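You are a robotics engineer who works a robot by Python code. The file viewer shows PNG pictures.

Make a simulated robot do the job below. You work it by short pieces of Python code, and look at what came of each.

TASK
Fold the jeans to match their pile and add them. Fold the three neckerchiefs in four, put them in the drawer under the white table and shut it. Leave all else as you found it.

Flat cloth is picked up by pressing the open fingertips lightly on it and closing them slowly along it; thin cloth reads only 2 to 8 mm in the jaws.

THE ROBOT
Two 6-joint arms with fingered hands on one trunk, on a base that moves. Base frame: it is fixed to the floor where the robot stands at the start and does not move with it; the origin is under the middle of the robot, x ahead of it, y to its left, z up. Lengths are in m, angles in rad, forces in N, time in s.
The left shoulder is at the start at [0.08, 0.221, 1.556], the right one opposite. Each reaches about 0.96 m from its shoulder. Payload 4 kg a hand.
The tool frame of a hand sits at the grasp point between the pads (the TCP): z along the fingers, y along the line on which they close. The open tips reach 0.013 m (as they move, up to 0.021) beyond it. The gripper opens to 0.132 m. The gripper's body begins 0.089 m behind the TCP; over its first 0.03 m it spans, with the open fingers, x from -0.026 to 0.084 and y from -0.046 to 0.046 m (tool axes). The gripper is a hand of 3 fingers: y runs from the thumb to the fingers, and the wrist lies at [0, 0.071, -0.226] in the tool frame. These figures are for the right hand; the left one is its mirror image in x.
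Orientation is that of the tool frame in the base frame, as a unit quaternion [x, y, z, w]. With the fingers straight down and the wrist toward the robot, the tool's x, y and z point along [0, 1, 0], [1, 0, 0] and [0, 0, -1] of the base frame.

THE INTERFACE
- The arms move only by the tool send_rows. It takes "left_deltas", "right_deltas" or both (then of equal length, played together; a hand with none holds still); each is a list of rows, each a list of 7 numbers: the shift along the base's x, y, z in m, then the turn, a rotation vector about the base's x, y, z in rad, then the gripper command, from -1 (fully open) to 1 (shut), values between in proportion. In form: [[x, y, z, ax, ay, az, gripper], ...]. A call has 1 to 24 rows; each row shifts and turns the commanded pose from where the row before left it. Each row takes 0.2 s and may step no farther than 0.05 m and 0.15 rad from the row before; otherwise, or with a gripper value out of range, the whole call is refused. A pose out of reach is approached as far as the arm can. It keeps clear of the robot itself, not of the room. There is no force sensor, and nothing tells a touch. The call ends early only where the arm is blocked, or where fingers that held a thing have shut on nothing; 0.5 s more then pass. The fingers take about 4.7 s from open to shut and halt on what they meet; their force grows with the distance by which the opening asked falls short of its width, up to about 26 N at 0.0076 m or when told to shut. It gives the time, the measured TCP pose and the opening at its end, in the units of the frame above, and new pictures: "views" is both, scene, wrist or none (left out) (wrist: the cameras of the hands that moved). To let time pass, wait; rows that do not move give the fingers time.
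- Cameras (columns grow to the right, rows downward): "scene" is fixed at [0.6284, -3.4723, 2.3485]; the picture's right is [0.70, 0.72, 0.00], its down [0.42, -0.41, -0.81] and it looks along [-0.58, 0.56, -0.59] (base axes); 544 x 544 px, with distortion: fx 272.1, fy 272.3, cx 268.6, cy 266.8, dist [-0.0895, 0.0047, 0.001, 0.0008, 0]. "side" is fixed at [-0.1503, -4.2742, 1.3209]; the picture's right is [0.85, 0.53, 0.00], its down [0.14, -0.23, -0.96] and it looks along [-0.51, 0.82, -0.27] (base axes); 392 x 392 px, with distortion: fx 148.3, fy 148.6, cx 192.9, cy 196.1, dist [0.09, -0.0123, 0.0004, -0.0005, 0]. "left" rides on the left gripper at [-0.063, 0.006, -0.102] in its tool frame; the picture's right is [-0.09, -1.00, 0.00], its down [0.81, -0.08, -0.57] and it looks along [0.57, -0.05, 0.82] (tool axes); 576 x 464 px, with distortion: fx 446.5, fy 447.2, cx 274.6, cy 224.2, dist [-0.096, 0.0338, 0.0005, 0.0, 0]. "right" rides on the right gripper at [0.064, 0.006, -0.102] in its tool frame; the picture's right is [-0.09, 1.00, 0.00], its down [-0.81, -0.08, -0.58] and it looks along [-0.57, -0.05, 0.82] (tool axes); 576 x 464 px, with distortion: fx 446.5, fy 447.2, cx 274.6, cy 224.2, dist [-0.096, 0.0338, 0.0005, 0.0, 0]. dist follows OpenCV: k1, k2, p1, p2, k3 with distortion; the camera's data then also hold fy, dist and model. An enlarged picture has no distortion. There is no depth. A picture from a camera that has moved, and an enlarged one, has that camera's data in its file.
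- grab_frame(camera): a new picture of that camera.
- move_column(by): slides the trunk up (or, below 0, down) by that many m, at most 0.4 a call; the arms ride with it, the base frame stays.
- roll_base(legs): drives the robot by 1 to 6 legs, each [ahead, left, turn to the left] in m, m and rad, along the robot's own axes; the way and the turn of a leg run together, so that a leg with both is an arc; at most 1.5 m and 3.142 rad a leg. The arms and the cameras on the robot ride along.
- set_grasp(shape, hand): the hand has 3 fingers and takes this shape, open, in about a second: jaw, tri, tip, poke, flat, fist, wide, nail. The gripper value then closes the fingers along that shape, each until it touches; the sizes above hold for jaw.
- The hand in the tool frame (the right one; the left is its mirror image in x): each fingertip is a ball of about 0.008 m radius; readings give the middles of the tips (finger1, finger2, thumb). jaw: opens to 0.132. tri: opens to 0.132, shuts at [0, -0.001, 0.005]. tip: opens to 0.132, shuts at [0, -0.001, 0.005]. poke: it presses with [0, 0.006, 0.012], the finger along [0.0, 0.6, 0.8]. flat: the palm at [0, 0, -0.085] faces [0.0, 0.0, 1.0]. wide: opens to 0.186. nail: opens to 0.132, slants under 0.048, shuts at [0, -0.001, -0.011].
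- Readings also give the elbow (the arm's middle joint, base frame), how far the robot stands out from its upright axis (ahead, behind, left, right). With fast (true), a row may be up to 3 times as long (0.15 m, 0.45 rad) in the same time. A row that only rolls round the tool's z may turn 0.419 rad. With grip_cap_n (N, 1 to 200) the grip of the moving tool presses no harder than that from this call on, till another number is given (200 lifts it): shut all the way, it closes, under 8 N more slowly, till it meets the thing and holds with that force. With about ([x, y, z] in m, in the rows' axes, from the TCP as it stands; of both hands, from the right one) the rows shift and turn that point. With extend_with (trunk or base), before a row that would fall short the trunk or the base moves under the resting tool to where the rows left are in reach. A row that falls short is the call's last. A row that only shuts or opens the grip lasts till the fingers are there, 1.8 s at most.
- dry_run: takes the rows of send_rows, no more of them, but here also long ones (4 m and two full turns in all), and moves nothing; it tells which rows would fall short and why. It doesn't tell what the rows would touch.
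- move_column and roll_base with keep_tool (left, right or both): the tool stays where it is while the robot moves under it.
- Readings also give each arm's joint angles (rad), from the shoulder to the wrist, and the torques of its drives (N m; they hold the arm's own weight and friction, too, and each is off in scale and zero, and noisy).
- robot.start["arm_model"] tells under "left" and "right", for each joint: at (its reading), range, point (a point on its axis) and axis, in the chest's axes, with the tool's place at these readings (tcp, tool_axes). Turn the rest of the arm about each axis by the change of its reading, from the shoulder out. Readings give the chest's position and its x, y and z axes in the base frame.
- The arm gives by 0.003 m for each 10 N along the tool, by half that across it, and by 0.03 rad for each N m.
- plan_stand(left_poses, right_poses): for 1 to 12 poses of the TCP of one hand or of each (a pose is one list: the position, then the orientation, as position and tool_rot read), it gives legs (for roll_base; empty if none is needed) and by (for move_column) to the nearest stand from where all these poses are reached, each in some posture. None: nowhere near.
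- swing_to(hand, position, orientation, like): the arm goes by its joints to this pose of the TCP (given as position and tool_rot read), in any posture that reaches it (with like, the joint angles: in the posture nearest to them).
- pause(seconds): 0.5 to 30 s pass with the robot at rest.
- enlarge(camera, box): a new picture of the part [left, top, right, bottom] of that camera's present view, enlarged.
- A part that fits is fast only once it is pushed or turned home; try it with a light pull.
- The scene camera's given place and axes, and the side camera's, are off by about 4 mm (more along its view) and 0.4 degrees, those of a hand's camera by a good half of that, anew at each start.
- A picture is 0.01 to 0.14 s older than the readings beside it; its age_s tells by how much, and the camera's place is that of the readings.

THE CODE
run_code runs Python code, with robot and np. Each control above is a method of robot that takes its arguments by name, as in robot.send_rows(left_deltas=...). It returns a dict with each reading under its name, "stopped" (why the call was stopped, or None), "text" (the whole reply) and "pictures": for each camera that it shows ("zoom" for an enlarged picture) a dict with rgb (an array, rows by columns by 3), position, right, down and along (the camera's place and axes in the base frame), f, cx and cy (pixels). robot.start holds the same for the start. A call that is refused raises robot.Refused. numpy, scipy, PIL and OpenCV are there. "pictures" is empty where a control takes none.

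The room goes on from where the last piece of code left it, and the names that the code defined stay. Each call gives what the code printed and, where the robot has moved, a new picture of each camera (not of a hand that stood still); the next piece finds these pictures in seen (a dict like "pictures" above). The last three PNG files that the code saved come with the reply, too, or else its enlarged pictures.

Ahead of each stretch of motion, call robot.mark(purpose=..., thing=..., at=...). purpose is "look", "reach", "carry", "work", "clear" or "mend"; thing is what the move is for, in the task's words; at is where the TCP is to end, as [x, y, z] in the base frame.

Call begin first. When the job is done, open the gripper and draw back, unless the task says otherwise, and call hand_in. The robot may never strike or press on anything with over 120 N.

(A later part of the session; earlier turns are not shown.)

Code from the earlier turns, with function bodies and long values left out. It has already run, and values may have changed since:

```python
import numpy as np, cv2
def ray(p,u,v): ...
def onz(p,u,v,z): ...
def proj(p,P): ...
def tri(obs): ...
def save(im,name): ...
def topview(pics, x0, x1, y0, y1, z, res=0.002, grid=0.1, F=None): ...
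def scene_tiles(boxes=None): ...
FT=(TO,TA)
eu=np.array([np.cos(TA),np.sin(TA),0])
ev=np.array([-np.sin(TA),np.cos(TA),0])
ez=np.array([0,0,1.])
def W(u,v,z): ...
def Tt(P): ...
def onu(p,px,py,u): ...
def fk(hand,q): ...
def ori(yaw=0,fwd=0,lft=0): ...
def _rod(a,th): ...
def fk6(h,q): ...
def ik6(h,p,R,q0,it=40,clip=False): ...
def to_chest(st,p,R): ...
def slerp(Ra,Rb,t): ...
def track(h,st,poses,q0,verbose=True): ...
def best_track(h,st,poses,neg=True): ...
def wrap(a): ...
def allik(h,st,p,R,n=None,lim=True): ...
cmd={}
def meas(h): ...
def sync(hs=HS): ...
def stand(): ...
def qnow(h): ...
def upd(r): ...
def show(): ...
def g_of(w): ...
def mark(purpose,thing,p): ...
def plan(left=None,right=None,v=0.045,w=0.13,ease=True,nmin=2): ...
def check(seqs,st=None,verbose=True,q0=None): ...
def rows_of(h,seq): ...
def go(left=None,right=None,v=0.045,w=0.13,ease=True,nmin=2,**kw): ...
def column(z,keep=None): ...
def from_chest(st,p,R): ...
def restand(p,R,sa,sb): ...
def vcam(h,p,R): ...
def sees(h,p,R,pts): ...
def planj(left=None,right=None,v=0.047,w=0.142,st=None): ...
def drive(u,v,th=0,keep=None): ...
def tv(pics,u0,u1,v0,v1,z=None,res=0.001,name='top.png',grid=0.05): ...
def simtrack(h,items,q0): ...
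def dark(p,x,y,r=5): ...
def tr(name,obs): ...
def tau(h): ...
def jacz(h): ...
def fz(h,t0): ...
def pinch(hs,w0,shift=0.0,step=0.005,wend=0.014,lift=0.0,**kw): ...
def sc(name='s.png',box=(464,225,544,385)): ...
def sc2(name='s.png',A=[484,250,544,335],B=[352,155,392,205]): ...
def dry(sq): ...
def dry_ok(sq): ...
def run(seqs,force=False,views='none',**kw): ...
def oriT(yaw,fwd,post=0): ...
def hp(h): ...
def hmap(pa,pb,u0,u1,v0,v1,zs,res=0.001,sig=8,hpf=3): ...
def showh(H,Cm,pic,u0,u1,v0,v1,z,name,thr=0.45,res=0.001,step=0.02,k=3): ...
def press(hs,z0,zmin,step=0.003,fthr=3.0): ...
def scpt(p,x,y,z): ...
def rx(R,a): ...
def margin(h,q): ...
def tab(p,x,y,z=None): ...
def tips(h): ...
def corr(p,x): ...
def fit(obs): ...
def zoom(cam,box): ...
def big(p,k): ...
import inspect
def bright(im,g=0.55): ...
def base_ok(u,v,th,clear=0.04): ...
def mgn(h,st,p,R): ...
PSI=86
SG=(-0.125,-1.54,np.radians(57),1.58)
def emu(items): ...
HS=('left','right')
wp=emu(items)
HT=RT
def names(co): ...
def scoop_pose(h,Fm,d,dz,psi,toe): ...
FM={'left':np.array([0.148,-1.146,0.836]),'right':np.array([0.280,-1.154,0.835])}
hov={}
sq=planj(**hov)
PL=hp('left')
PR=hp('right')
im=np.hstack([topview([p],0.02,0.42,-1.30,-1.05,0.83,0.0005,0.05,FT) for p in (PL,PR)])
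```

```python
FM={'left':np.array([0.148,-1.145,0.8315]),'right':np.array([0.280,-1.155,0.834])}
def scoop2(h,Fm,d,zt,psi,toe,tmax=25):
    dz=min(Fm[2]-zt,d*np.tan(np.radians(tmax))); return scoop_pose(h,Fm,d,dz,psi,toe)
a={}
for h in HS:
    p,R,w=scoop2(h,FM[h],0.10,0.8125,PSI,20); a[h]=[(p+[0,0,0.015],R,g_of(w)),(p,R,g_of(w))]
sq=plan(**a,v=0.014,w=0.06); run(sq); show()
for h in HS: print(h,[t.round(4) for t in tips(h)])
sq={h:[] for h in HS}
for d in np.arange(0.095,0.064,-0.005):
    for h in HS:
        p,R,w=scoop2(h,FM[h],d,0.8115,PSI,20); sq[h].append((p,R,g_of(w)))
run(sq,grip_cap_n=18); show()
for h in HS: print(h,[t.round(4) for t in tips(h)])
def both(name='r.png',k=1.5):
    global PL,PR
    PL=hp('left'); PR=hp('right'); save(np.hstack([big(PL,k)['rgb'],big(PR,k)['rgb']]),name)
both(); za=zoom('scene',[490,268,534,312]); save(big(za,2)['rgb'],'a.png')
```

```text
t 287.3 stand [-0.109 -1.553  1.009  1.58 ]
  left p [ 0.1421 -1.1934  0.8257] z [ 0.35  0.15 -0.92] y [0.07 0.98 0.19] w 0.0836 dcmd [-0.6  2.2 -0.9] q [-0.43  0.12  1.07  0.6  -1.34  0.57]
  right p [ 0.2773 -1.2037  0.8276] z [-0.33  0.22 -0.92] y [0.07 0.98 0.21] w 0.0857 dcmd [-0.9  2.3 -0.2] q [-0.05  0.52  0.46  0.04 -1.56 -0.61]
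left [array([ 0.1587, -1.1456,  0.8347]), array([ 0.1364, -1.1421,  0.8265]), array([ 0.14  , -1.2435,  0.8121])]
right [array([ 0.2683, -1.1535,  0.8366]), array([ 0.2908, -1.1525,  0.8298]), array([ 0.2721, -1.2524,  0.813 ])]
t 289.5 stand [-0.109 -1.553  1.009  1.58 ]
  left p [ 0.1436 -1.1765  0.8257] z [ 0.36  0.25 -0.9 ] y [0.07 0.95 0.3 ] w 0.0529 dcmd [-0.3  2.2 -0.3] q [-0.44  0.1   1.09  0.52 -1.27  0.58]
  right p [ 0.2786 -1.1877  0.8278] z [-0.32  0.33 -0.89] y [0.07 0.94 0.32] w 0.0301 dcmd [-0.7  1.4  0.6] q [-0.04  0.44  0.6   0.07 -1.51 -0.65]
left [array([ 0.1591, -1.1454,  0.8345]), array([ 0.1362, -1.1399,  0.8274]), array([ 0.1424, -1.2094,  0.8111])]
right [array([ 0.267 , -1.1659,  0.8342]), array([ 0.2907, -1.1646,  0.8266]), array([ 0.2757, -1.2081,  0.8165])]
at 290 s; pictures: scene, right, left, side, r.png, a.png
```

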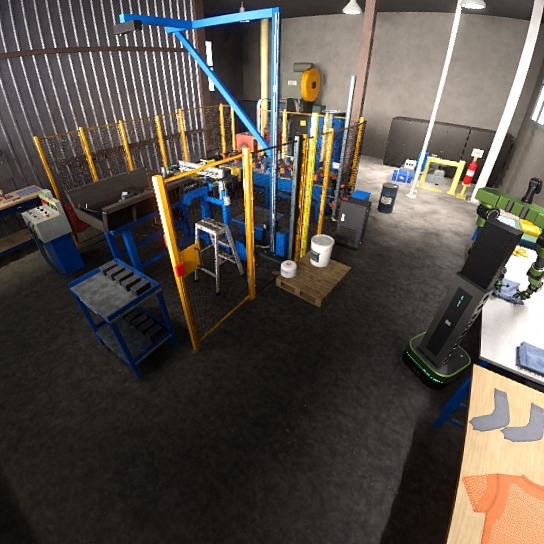

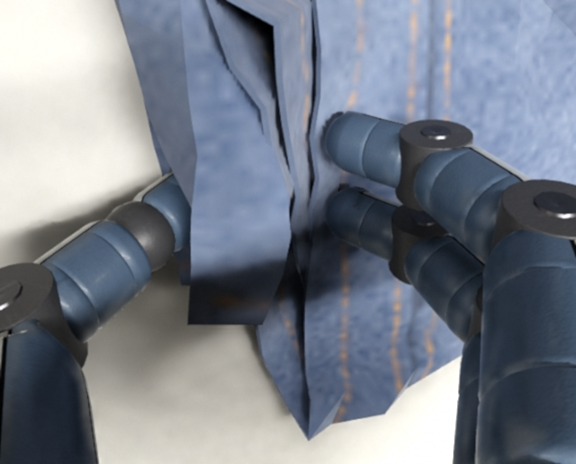

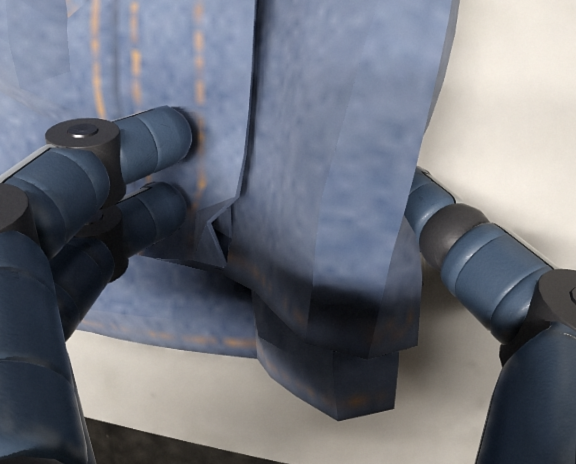

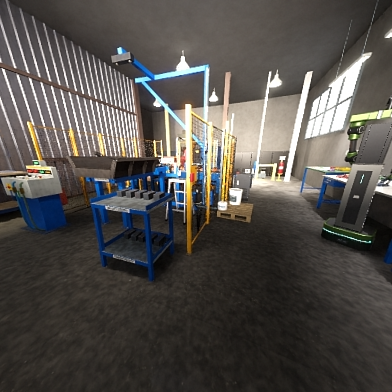

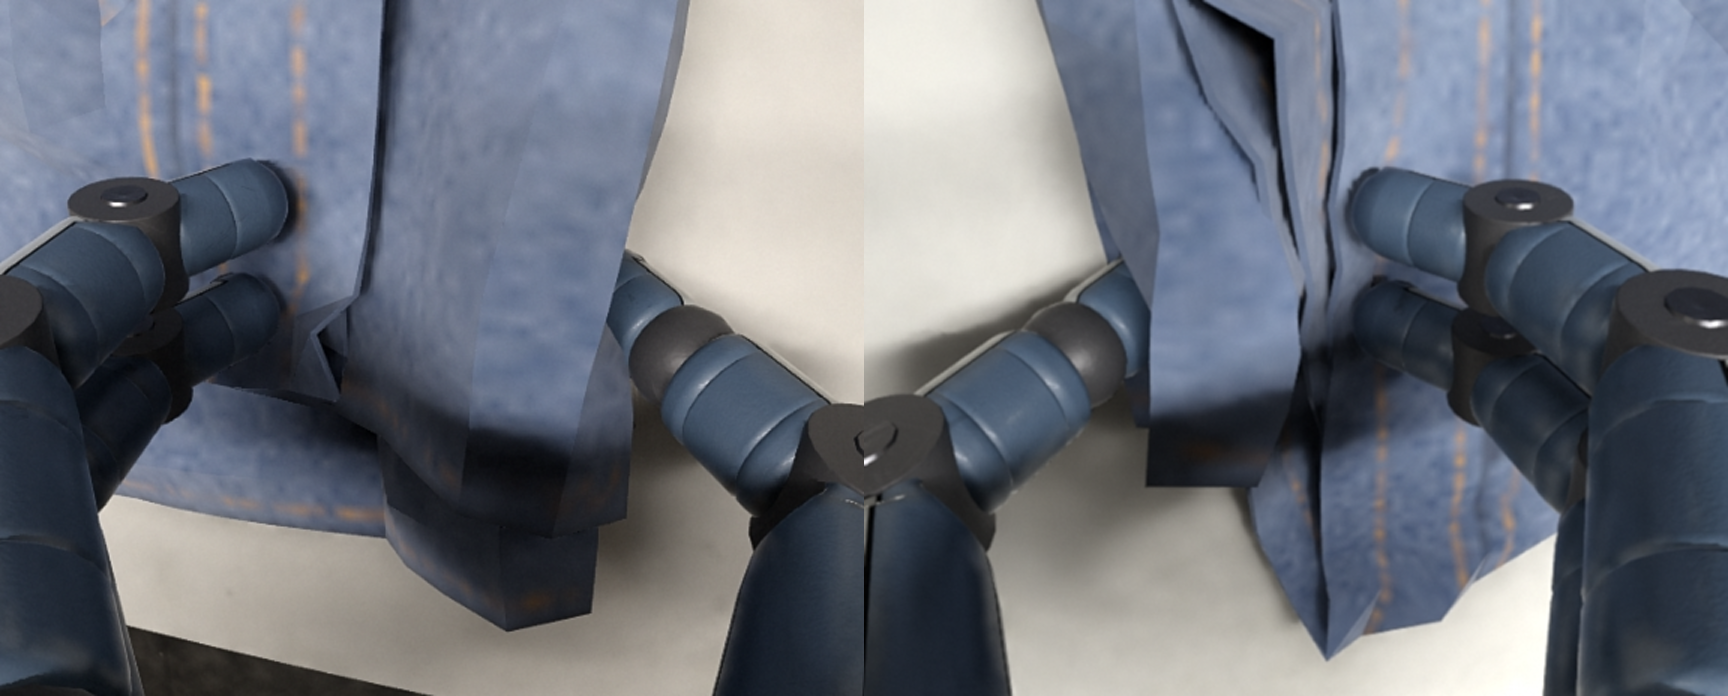

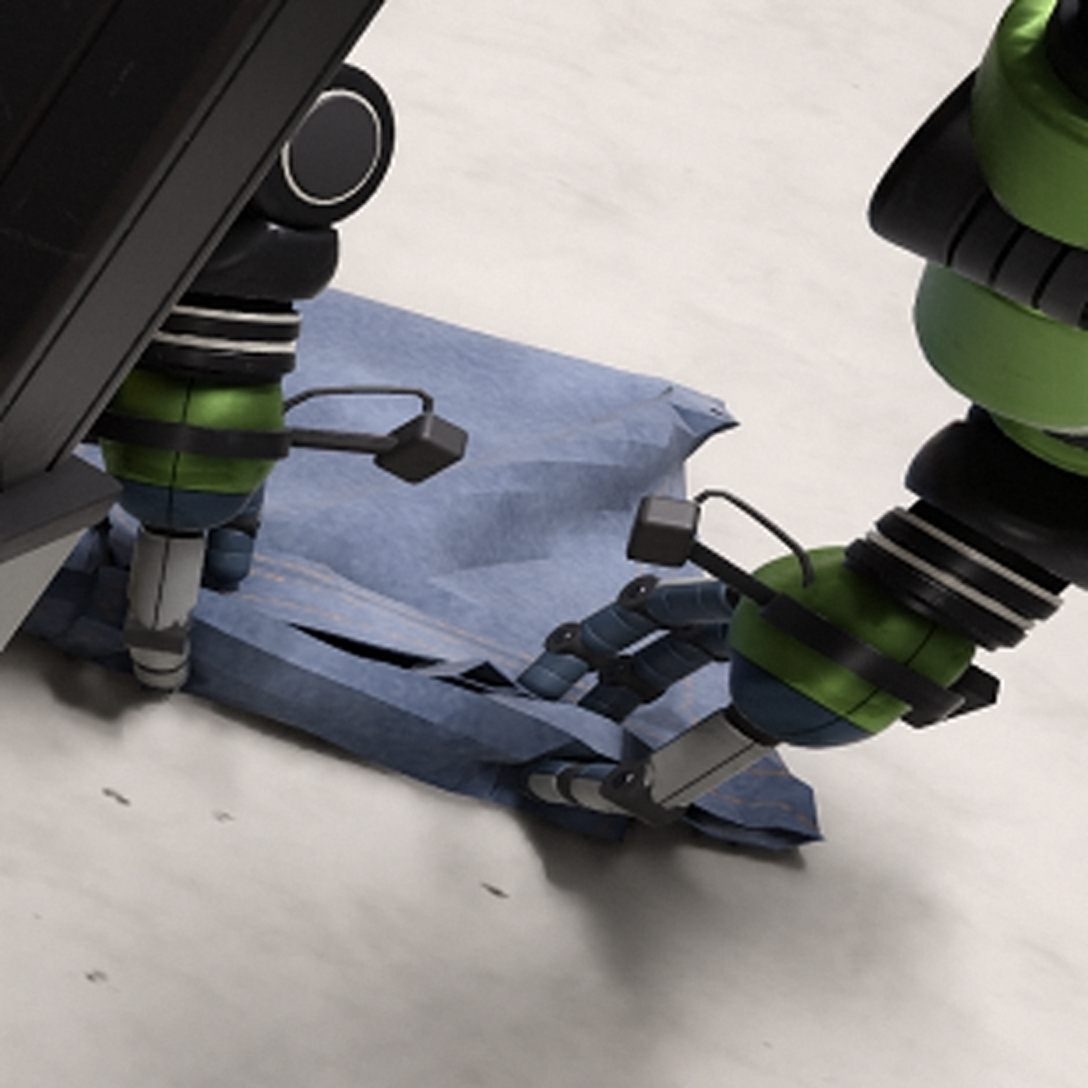

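```python
sq={h:[] for h in HS}
pr,Rr=cmd['right']; yr=np.array([np.cos(np.radians(PSI)),np.sin(np.radians(PSI)),0])
ds=[0.06,0.055,0.05,0.045,0.04,0.035,0.03]
for k,d in enumerate(ds):
    p,R,w=scoop2('left',FM['left'],d,0.8115,PSI,20,tmax=22); sq['left'].append((p,R,g_of(w)))
    f=(k+1)/len(ds)
    sq['right'].append((pr+yr*0.007*f+[0,0,0.001*f],HT('right',PSI,19+3*f,20),g_of(0.03-0.014*f)))
for h in HS:
    p,R,g=sq[h][-1]; sq[h]+=[(p+yr*0.001,R,1.0)]*4
run(sq,grip_cap_n=18); show()
for h in HS: print(h,[t.round(4) for t in tips(h)])
both(); za=zoom('scene',[490,268,534,312]); save(big(za,2)['rgb'],'a.png')
```

```text
t 292.3 stand [-0.109 -1.553  1.009  1.58 ]
  left p [ 0.1451 -1.1595  0.8293] z [ 0.37  0.32 -0.87] y [0.07 0.93 0.37] w 0.017 dcmd [-0.1  1.1 -0.5] q [-0.44  0.09  1.11  0.46 -1.23  0.58]
  right p [ 0.2792 -1.1795  0.8289] z [-0.32  0.37 -0.87] y [0.06 0.93 0.37] w 0.0161 dcmd [-0.7  1.6  0.7] q [-0.04  0.43  0.62  0.09 -1.48 -0.66]
left [array([ 0.1585, -1.1495,  0.8344]), array([ 0.1356, -1.1436,  0.8273]), array([ 0.1447, -1.1701,  0.8244])]
right [array([ 0.268 , -1.1654,  0.8349]), array([ 0.2896, -1.167 ,  0.8263]), array([ 0.2781, -1.1894,  0.8248])]
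at 295 s; pictures: scene, right, left, side, r.png, a.png
```

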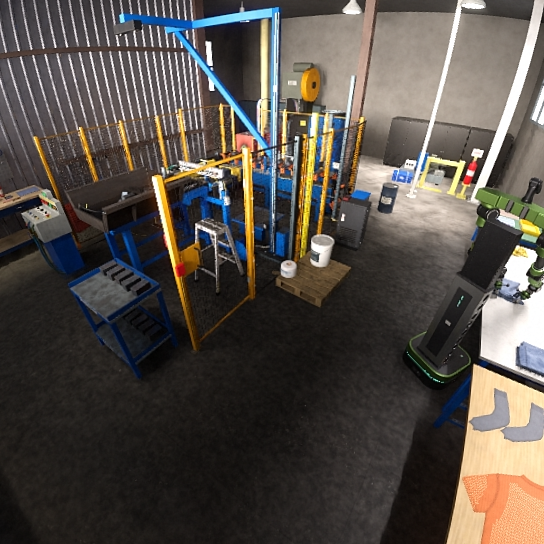

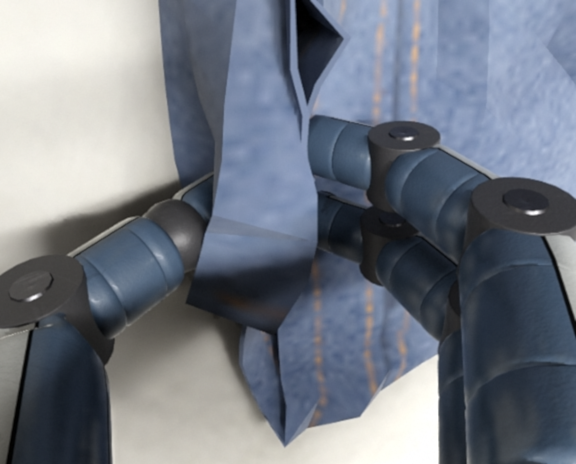

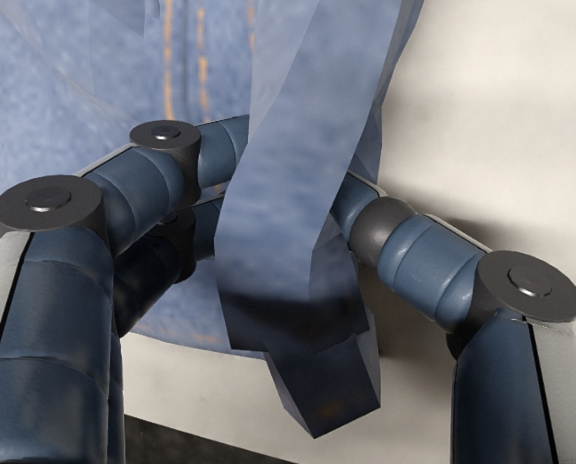

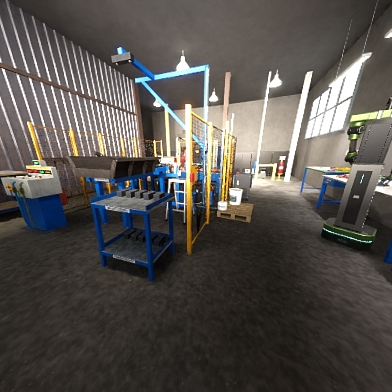

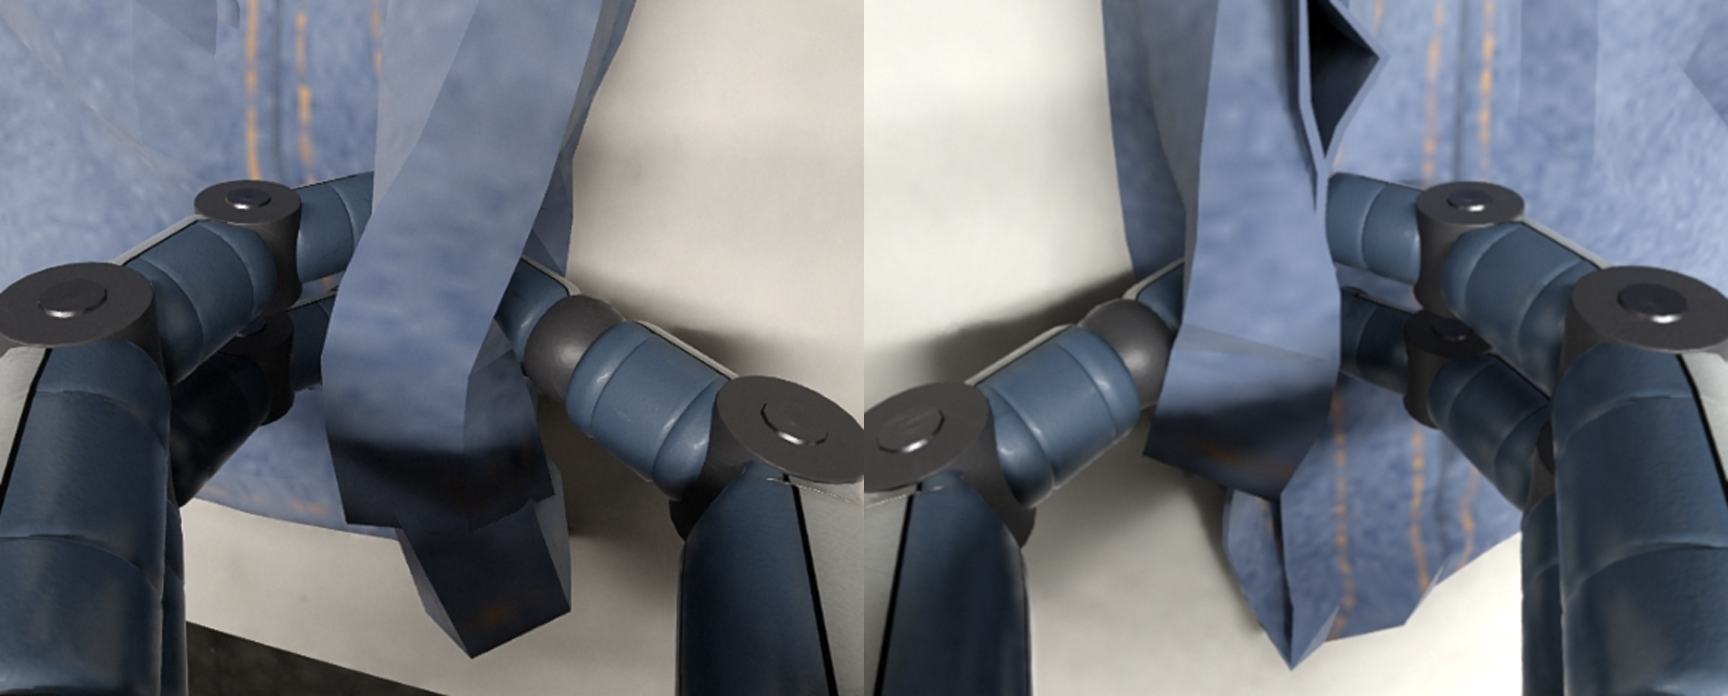

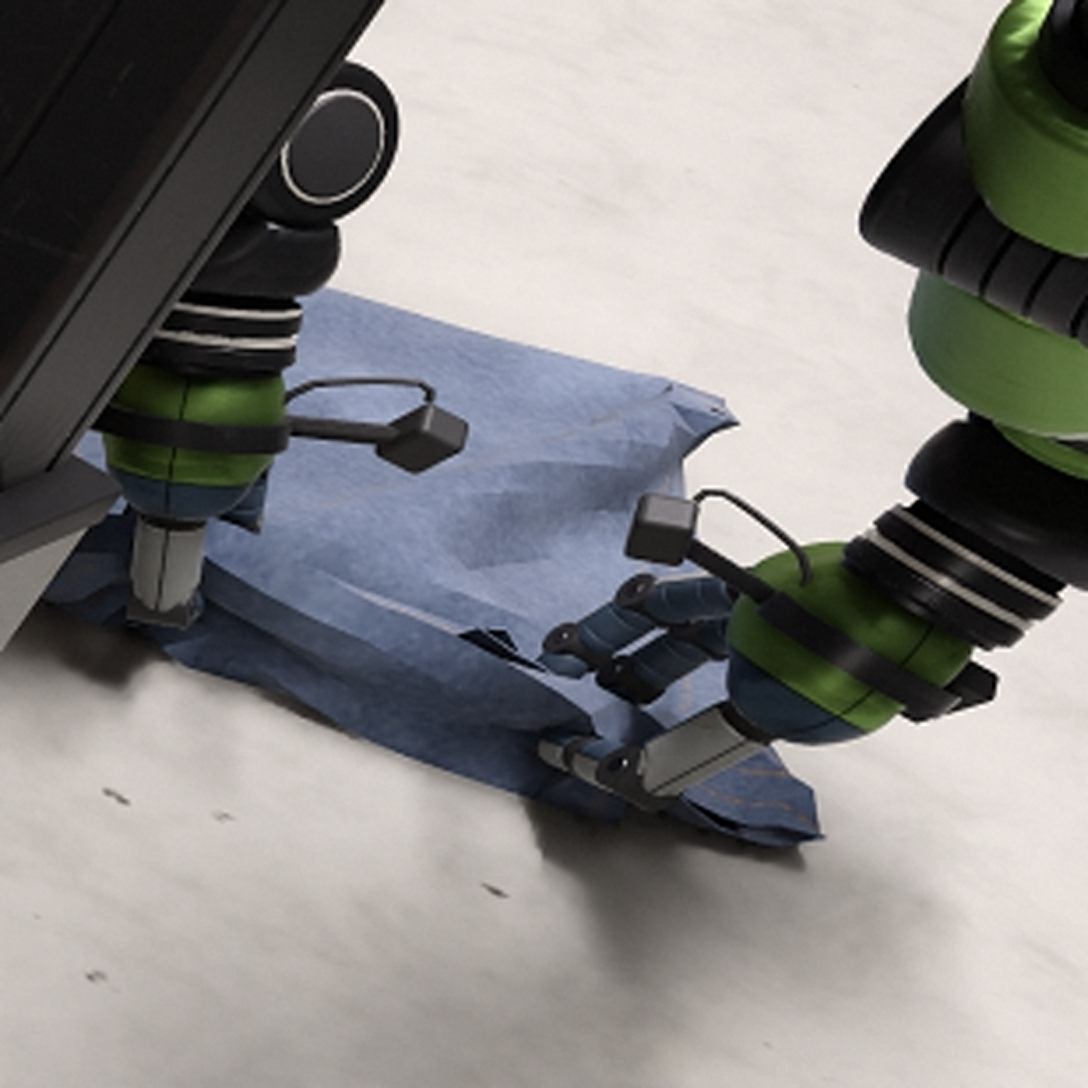

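```python
mark('carry','jeans',(0.34,-1.84,0.87))
P0={h:cmd[h][0].copy() for h in HS}
# bring the two hands onto one line square to the bundle as they rise
a={h:[(P0[h]+yr*0.002+[0,0,0.04],HT(h,PSI,26,20),1.0),(P0[h]+yr*0.045+[0,0,0.13],HT(h,PSI,35,20),1.0)] for h in HS}
sq=plan(**a,v=0.02,w=0.06); check(sq); run(sq); show()
both(); za=zoom('scene',[484,250,544,320]); zb=zoom('side',[352,145,392,205]); save(np.hstack([cv2.resize(i['rgb'],(800,800),interpolation=cv2.INTER_CUBIC) for i in (za,zb)]),'a.png')
```

```text
check left rows 8 margin 0.47 at row 5 joint 1 wrist 1.24 elbow z 1.20 dq 0.10 q_end [-0.47 -0.02  1.61  0.25 -1.44  0.73]
check right rows 8 margin 0.25 at row 7 joint 4 wrist 1.53 elbow z 1.22 dq 0.17 q_end [-0.03  0.22  1.31  0.19 -1.75 -0.66]
t 297.2 stand [-0.109 -1.553  1.009  1.58 ]
  left p [ 0.1486 -1.1131  0.9583] z [ 0.38  0.51 -0.77] y [0.06 0.82 0.57] w 0.0138 dcmd [ 0.3  2.6 -1.5] q [-0.46 -0.01  1.6   0.25 -1.44  0.72]
  right p [ 0.2825 -1.1343  0.9587] z [-0.31  0.55 -0.77] y [0.05 0.82 0.57] w 0.0133 dcmd [-0.5  2.   0.5] q [-0.03  0.24  1.3   0.18 -1.76 -0.66]
at 298 s; pictures: scene, right, left, side, r.png, a.png
```

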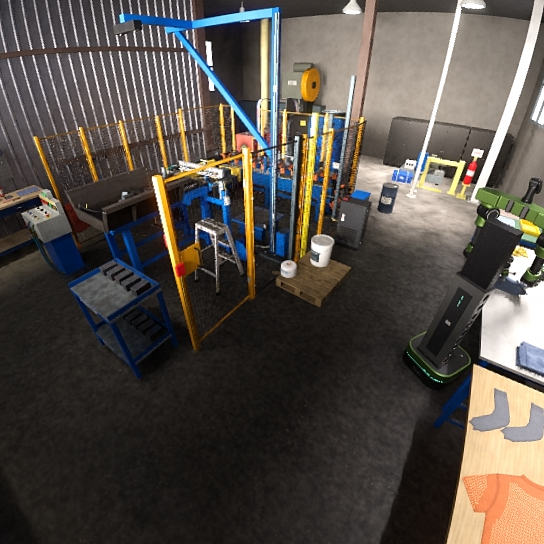

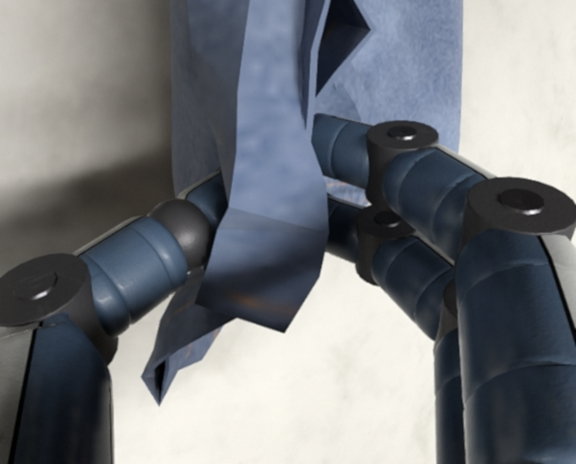

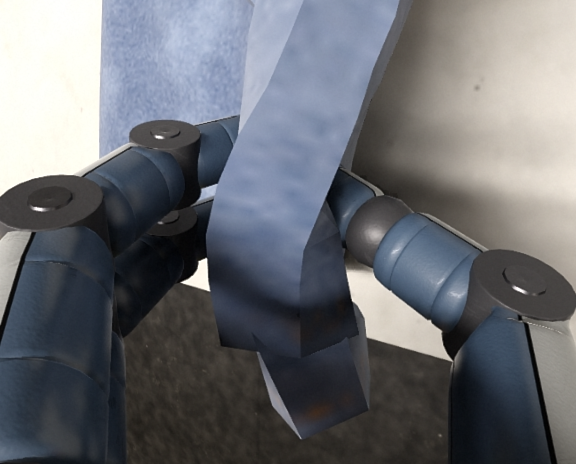

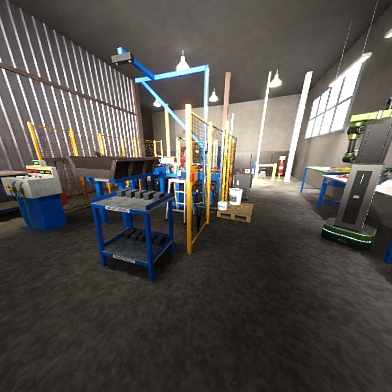

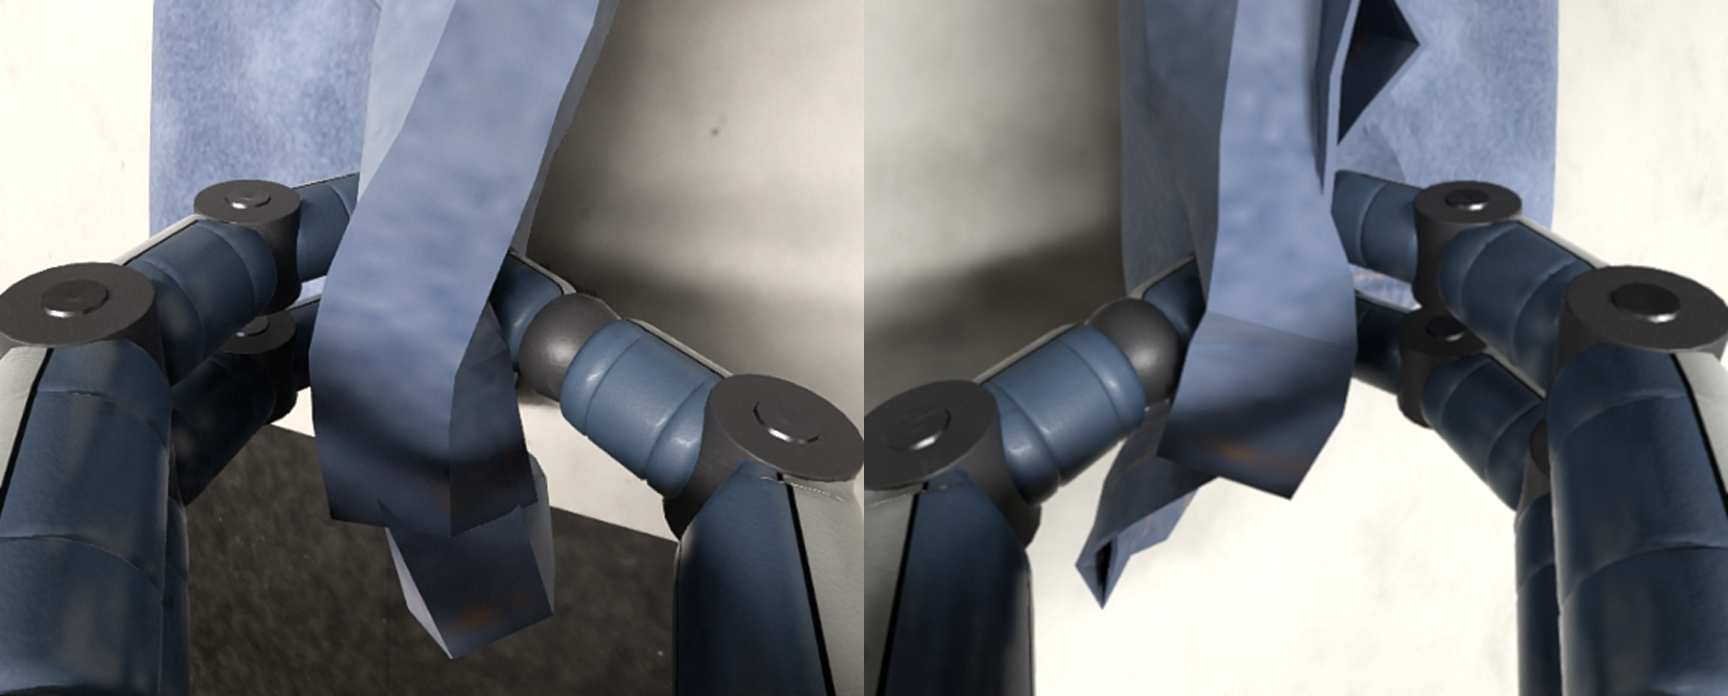

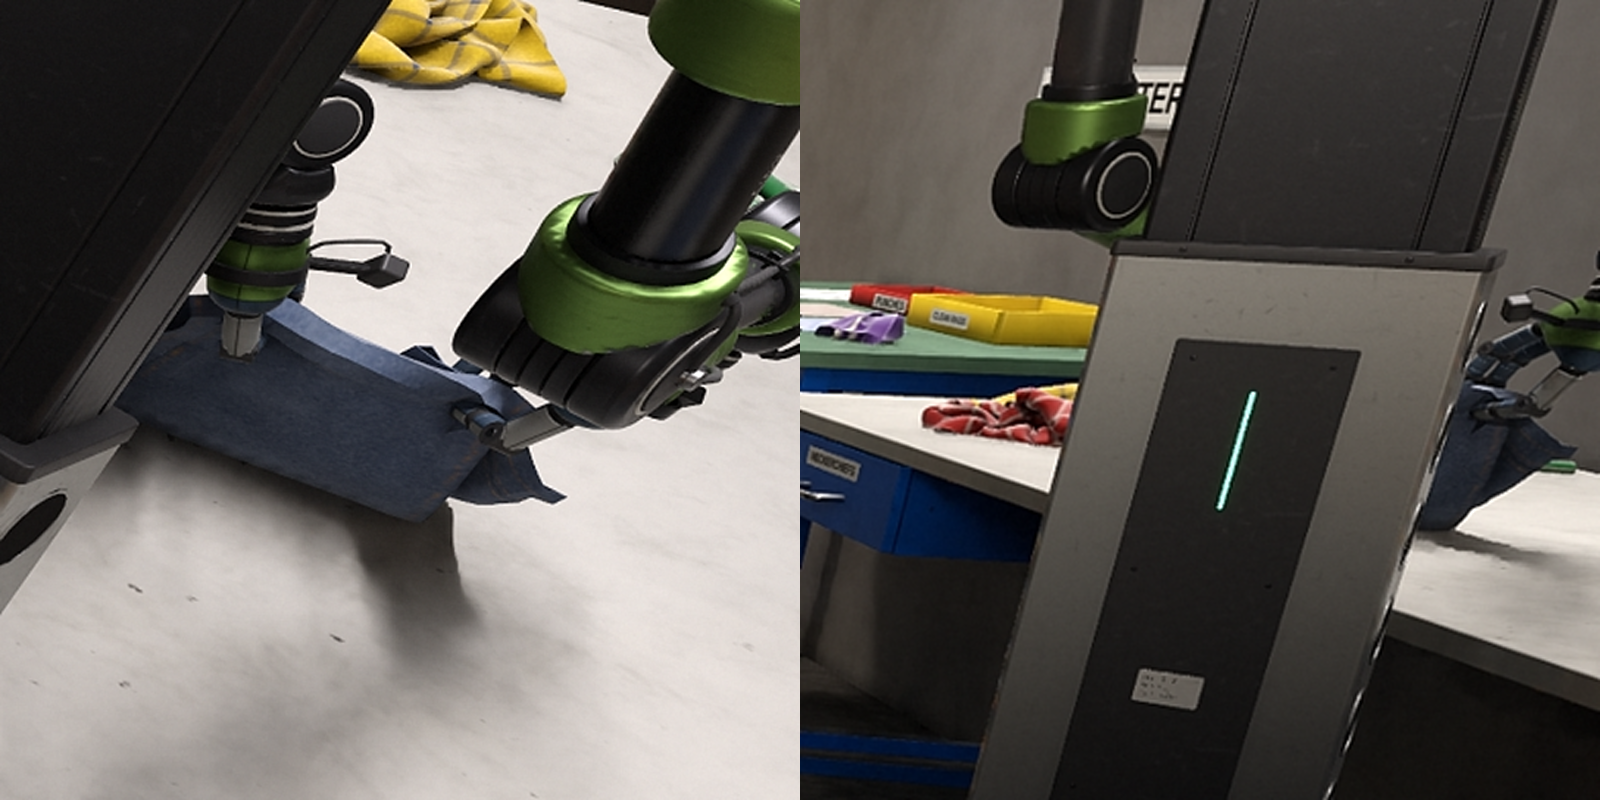

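```python
a={h:[(P0[h]+yr*0.12+[0,0,0.23],HT(h,PSI,45,20),1.0),(P0[h]+yr*0.18+[0,0,0.31],HT(h,PSI,53,20),1.0),(P0[h]+yr*0.19+[0,0,0.385],HT(h,PSI,58,20),1.0)] for h in HS}
sq=plan(**a,v=0.025,w=0.06); check(sq); run(sq); show()
both(); za=zoom('scene',[474,225,544,320]); zb=zoom('side',[342,135,392,205]); save(np.hstack([cv2.resize(i['rgb'],(800,800),interpolation=cv2.INTER_CUBIC) for i in (za,zb)]),'a.png')
```

```text
check left rows 14 margin 0.21 at row 13 joint 4 wrist 1.46 elbow z 1.20 dq 0.04 q_end [-0.33  0.2   1.98 -0.02 -1.8   0.55]
check right rows 14 margin 0.13 at row 13 joint 4 wrist 1.76 elbow z 1.22 dq 0.04 q_end [-0.09  0.46  1.59  0.37 -1.88 -0.53]
t 301.7 stand [-0.109 -1.553  1.009  1.58 ]
  left p [ 0.1585 -0.9679  1.2124] z [ 0.39  0.77 -0.5 ] y [0.04 0.53 0.85] w 0.0137 dcmd [ 0.1  3.1 -2.4] q [-0.33  0.21  1.97 -0.02 -1.8   0.55]
  right p [ 0.2933 -0.9887  1.2131] z [-0.28  0.82 -0.5 ] y [0.04 0.54 0.84] w 0.0132 dcmd [ 0.2  2.9 -0.1] q [-0.09  0.47  1.58  0.37 -1.88 -0.52]
at 305 s; pictures: scene, right, left, side, r.png, a.png
```

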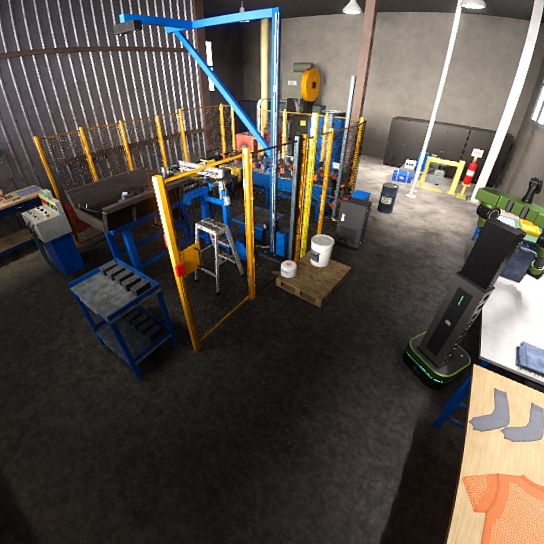

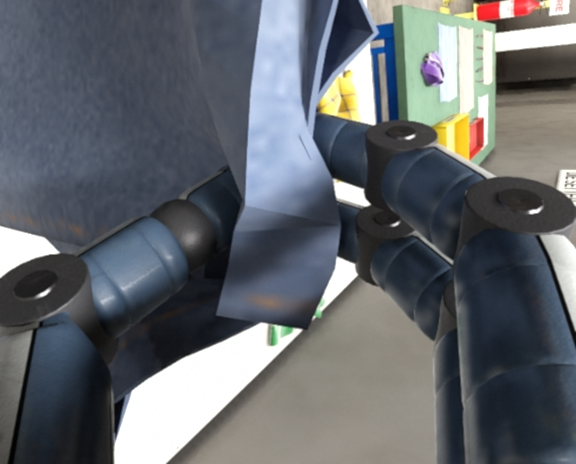

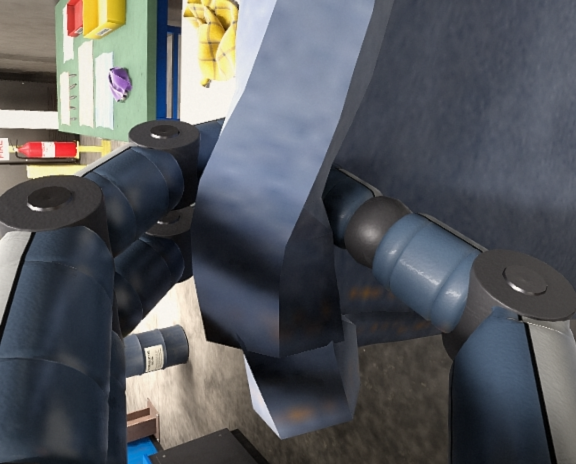

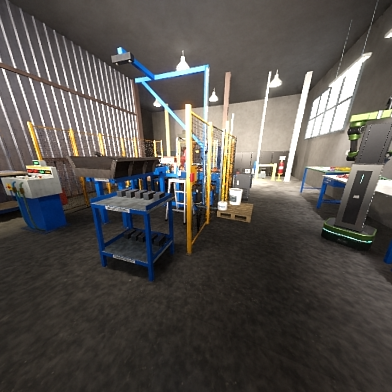

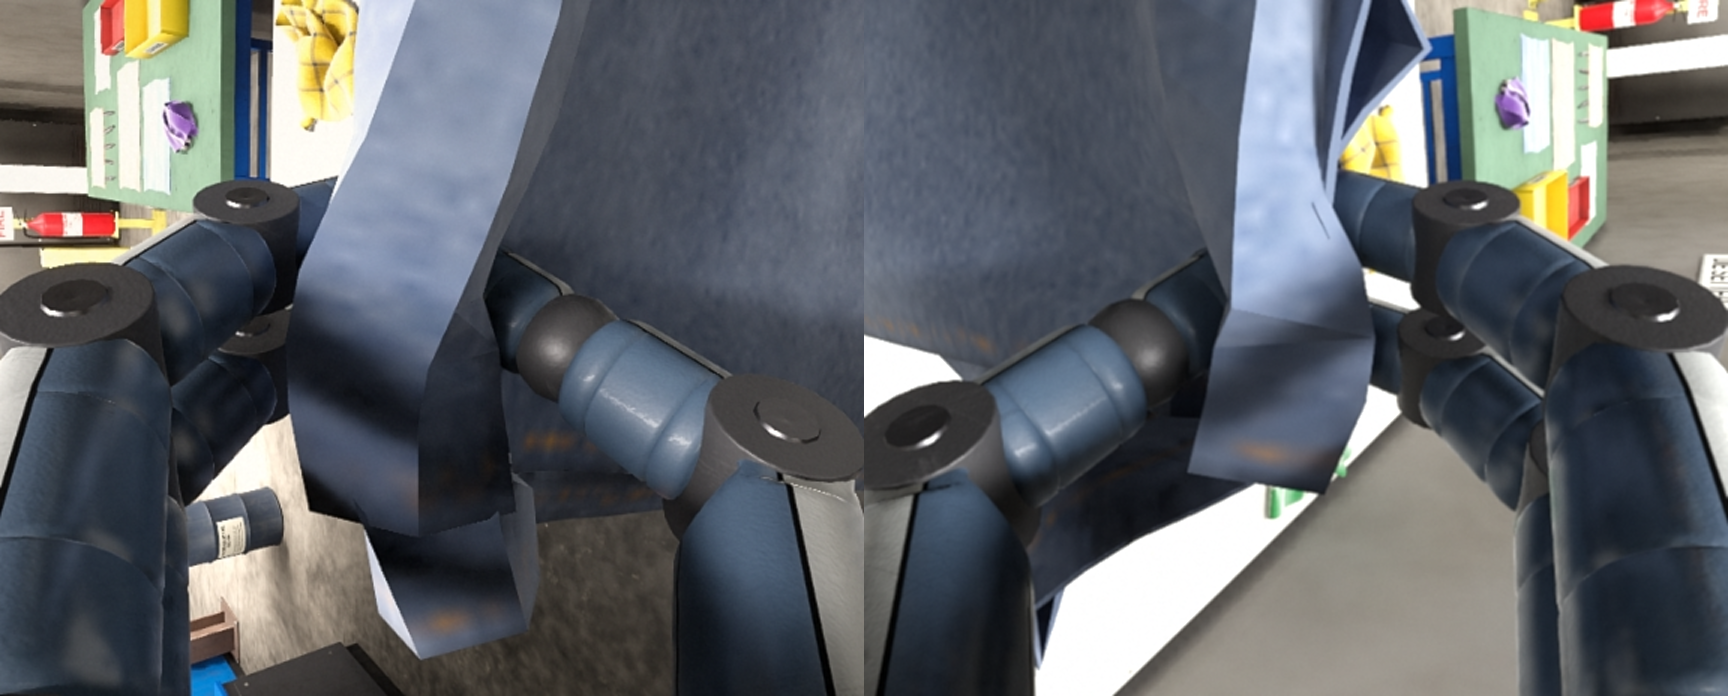

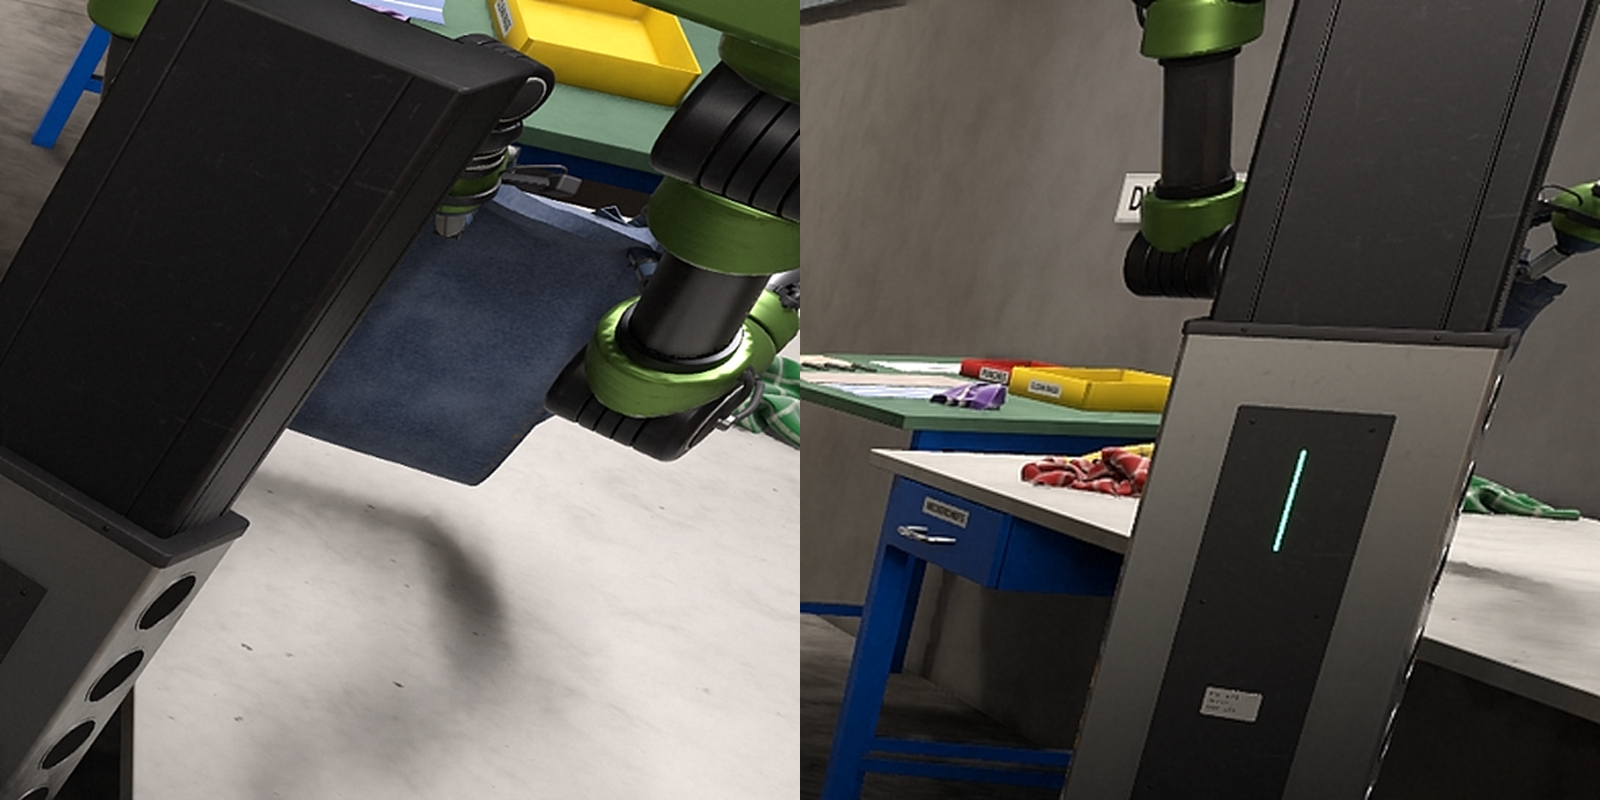

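```python
def onplane(p,x,y,axis,val):
    A_=tab(p,x,y,0.8); B_=tab(p,x,y,1.2); t=(val-A_[axis])/(B_[axis]-A_[axis]); return A_+t*(B_-A_)
k=za['rgb'].shape[0]/800
bots=[onplane(za,x*k,y*k,1,-0.985) for x,y in [(290,430),(475,486)]]; print(np.round(bots,3))
if min(b_[2] for b_ in bots)>0.87:
    drive(-0.11,-1.56,np.radians(-20)); show()
    both(); za=zoom('scene',[474,270,544,400]); zb=zoom('side',[322,125,392,235]); save(np.hstack([cv2.resize(i['rgb'],(800,800),interpolation=cv2.INTER_CUBIC) for i in (za,zb)]),'a.png')
```

```text
[[ 0.134 -0.985  0.9  ]
 [ 0.303 -0.985  0.897]]
t 308.8 stand [-0.113 -1.561 -0.335  1.58 ]
  left p [ 0.5231 -1.6963  1.2123] z [ 0.84 -0.21 -0.5 ] y [0.53 0.08 0.85] w 0.0136 dcmd [0. 0. 0.] q [-0.33  0.21  1.97 -0.02 -1.8   0.55]
  right p [ 0.532  -1.8319  1.2126] z [ 0.73  0.46 -0.51] y [0.53 0.08 0.84] w 0.013 dcmd [0. 0. 0.] q [-0.09  0.47  1.58  0.37 -1.88 -0.52]
at 310 s; pictures: scene, right, left, side, r.png, a.png
```

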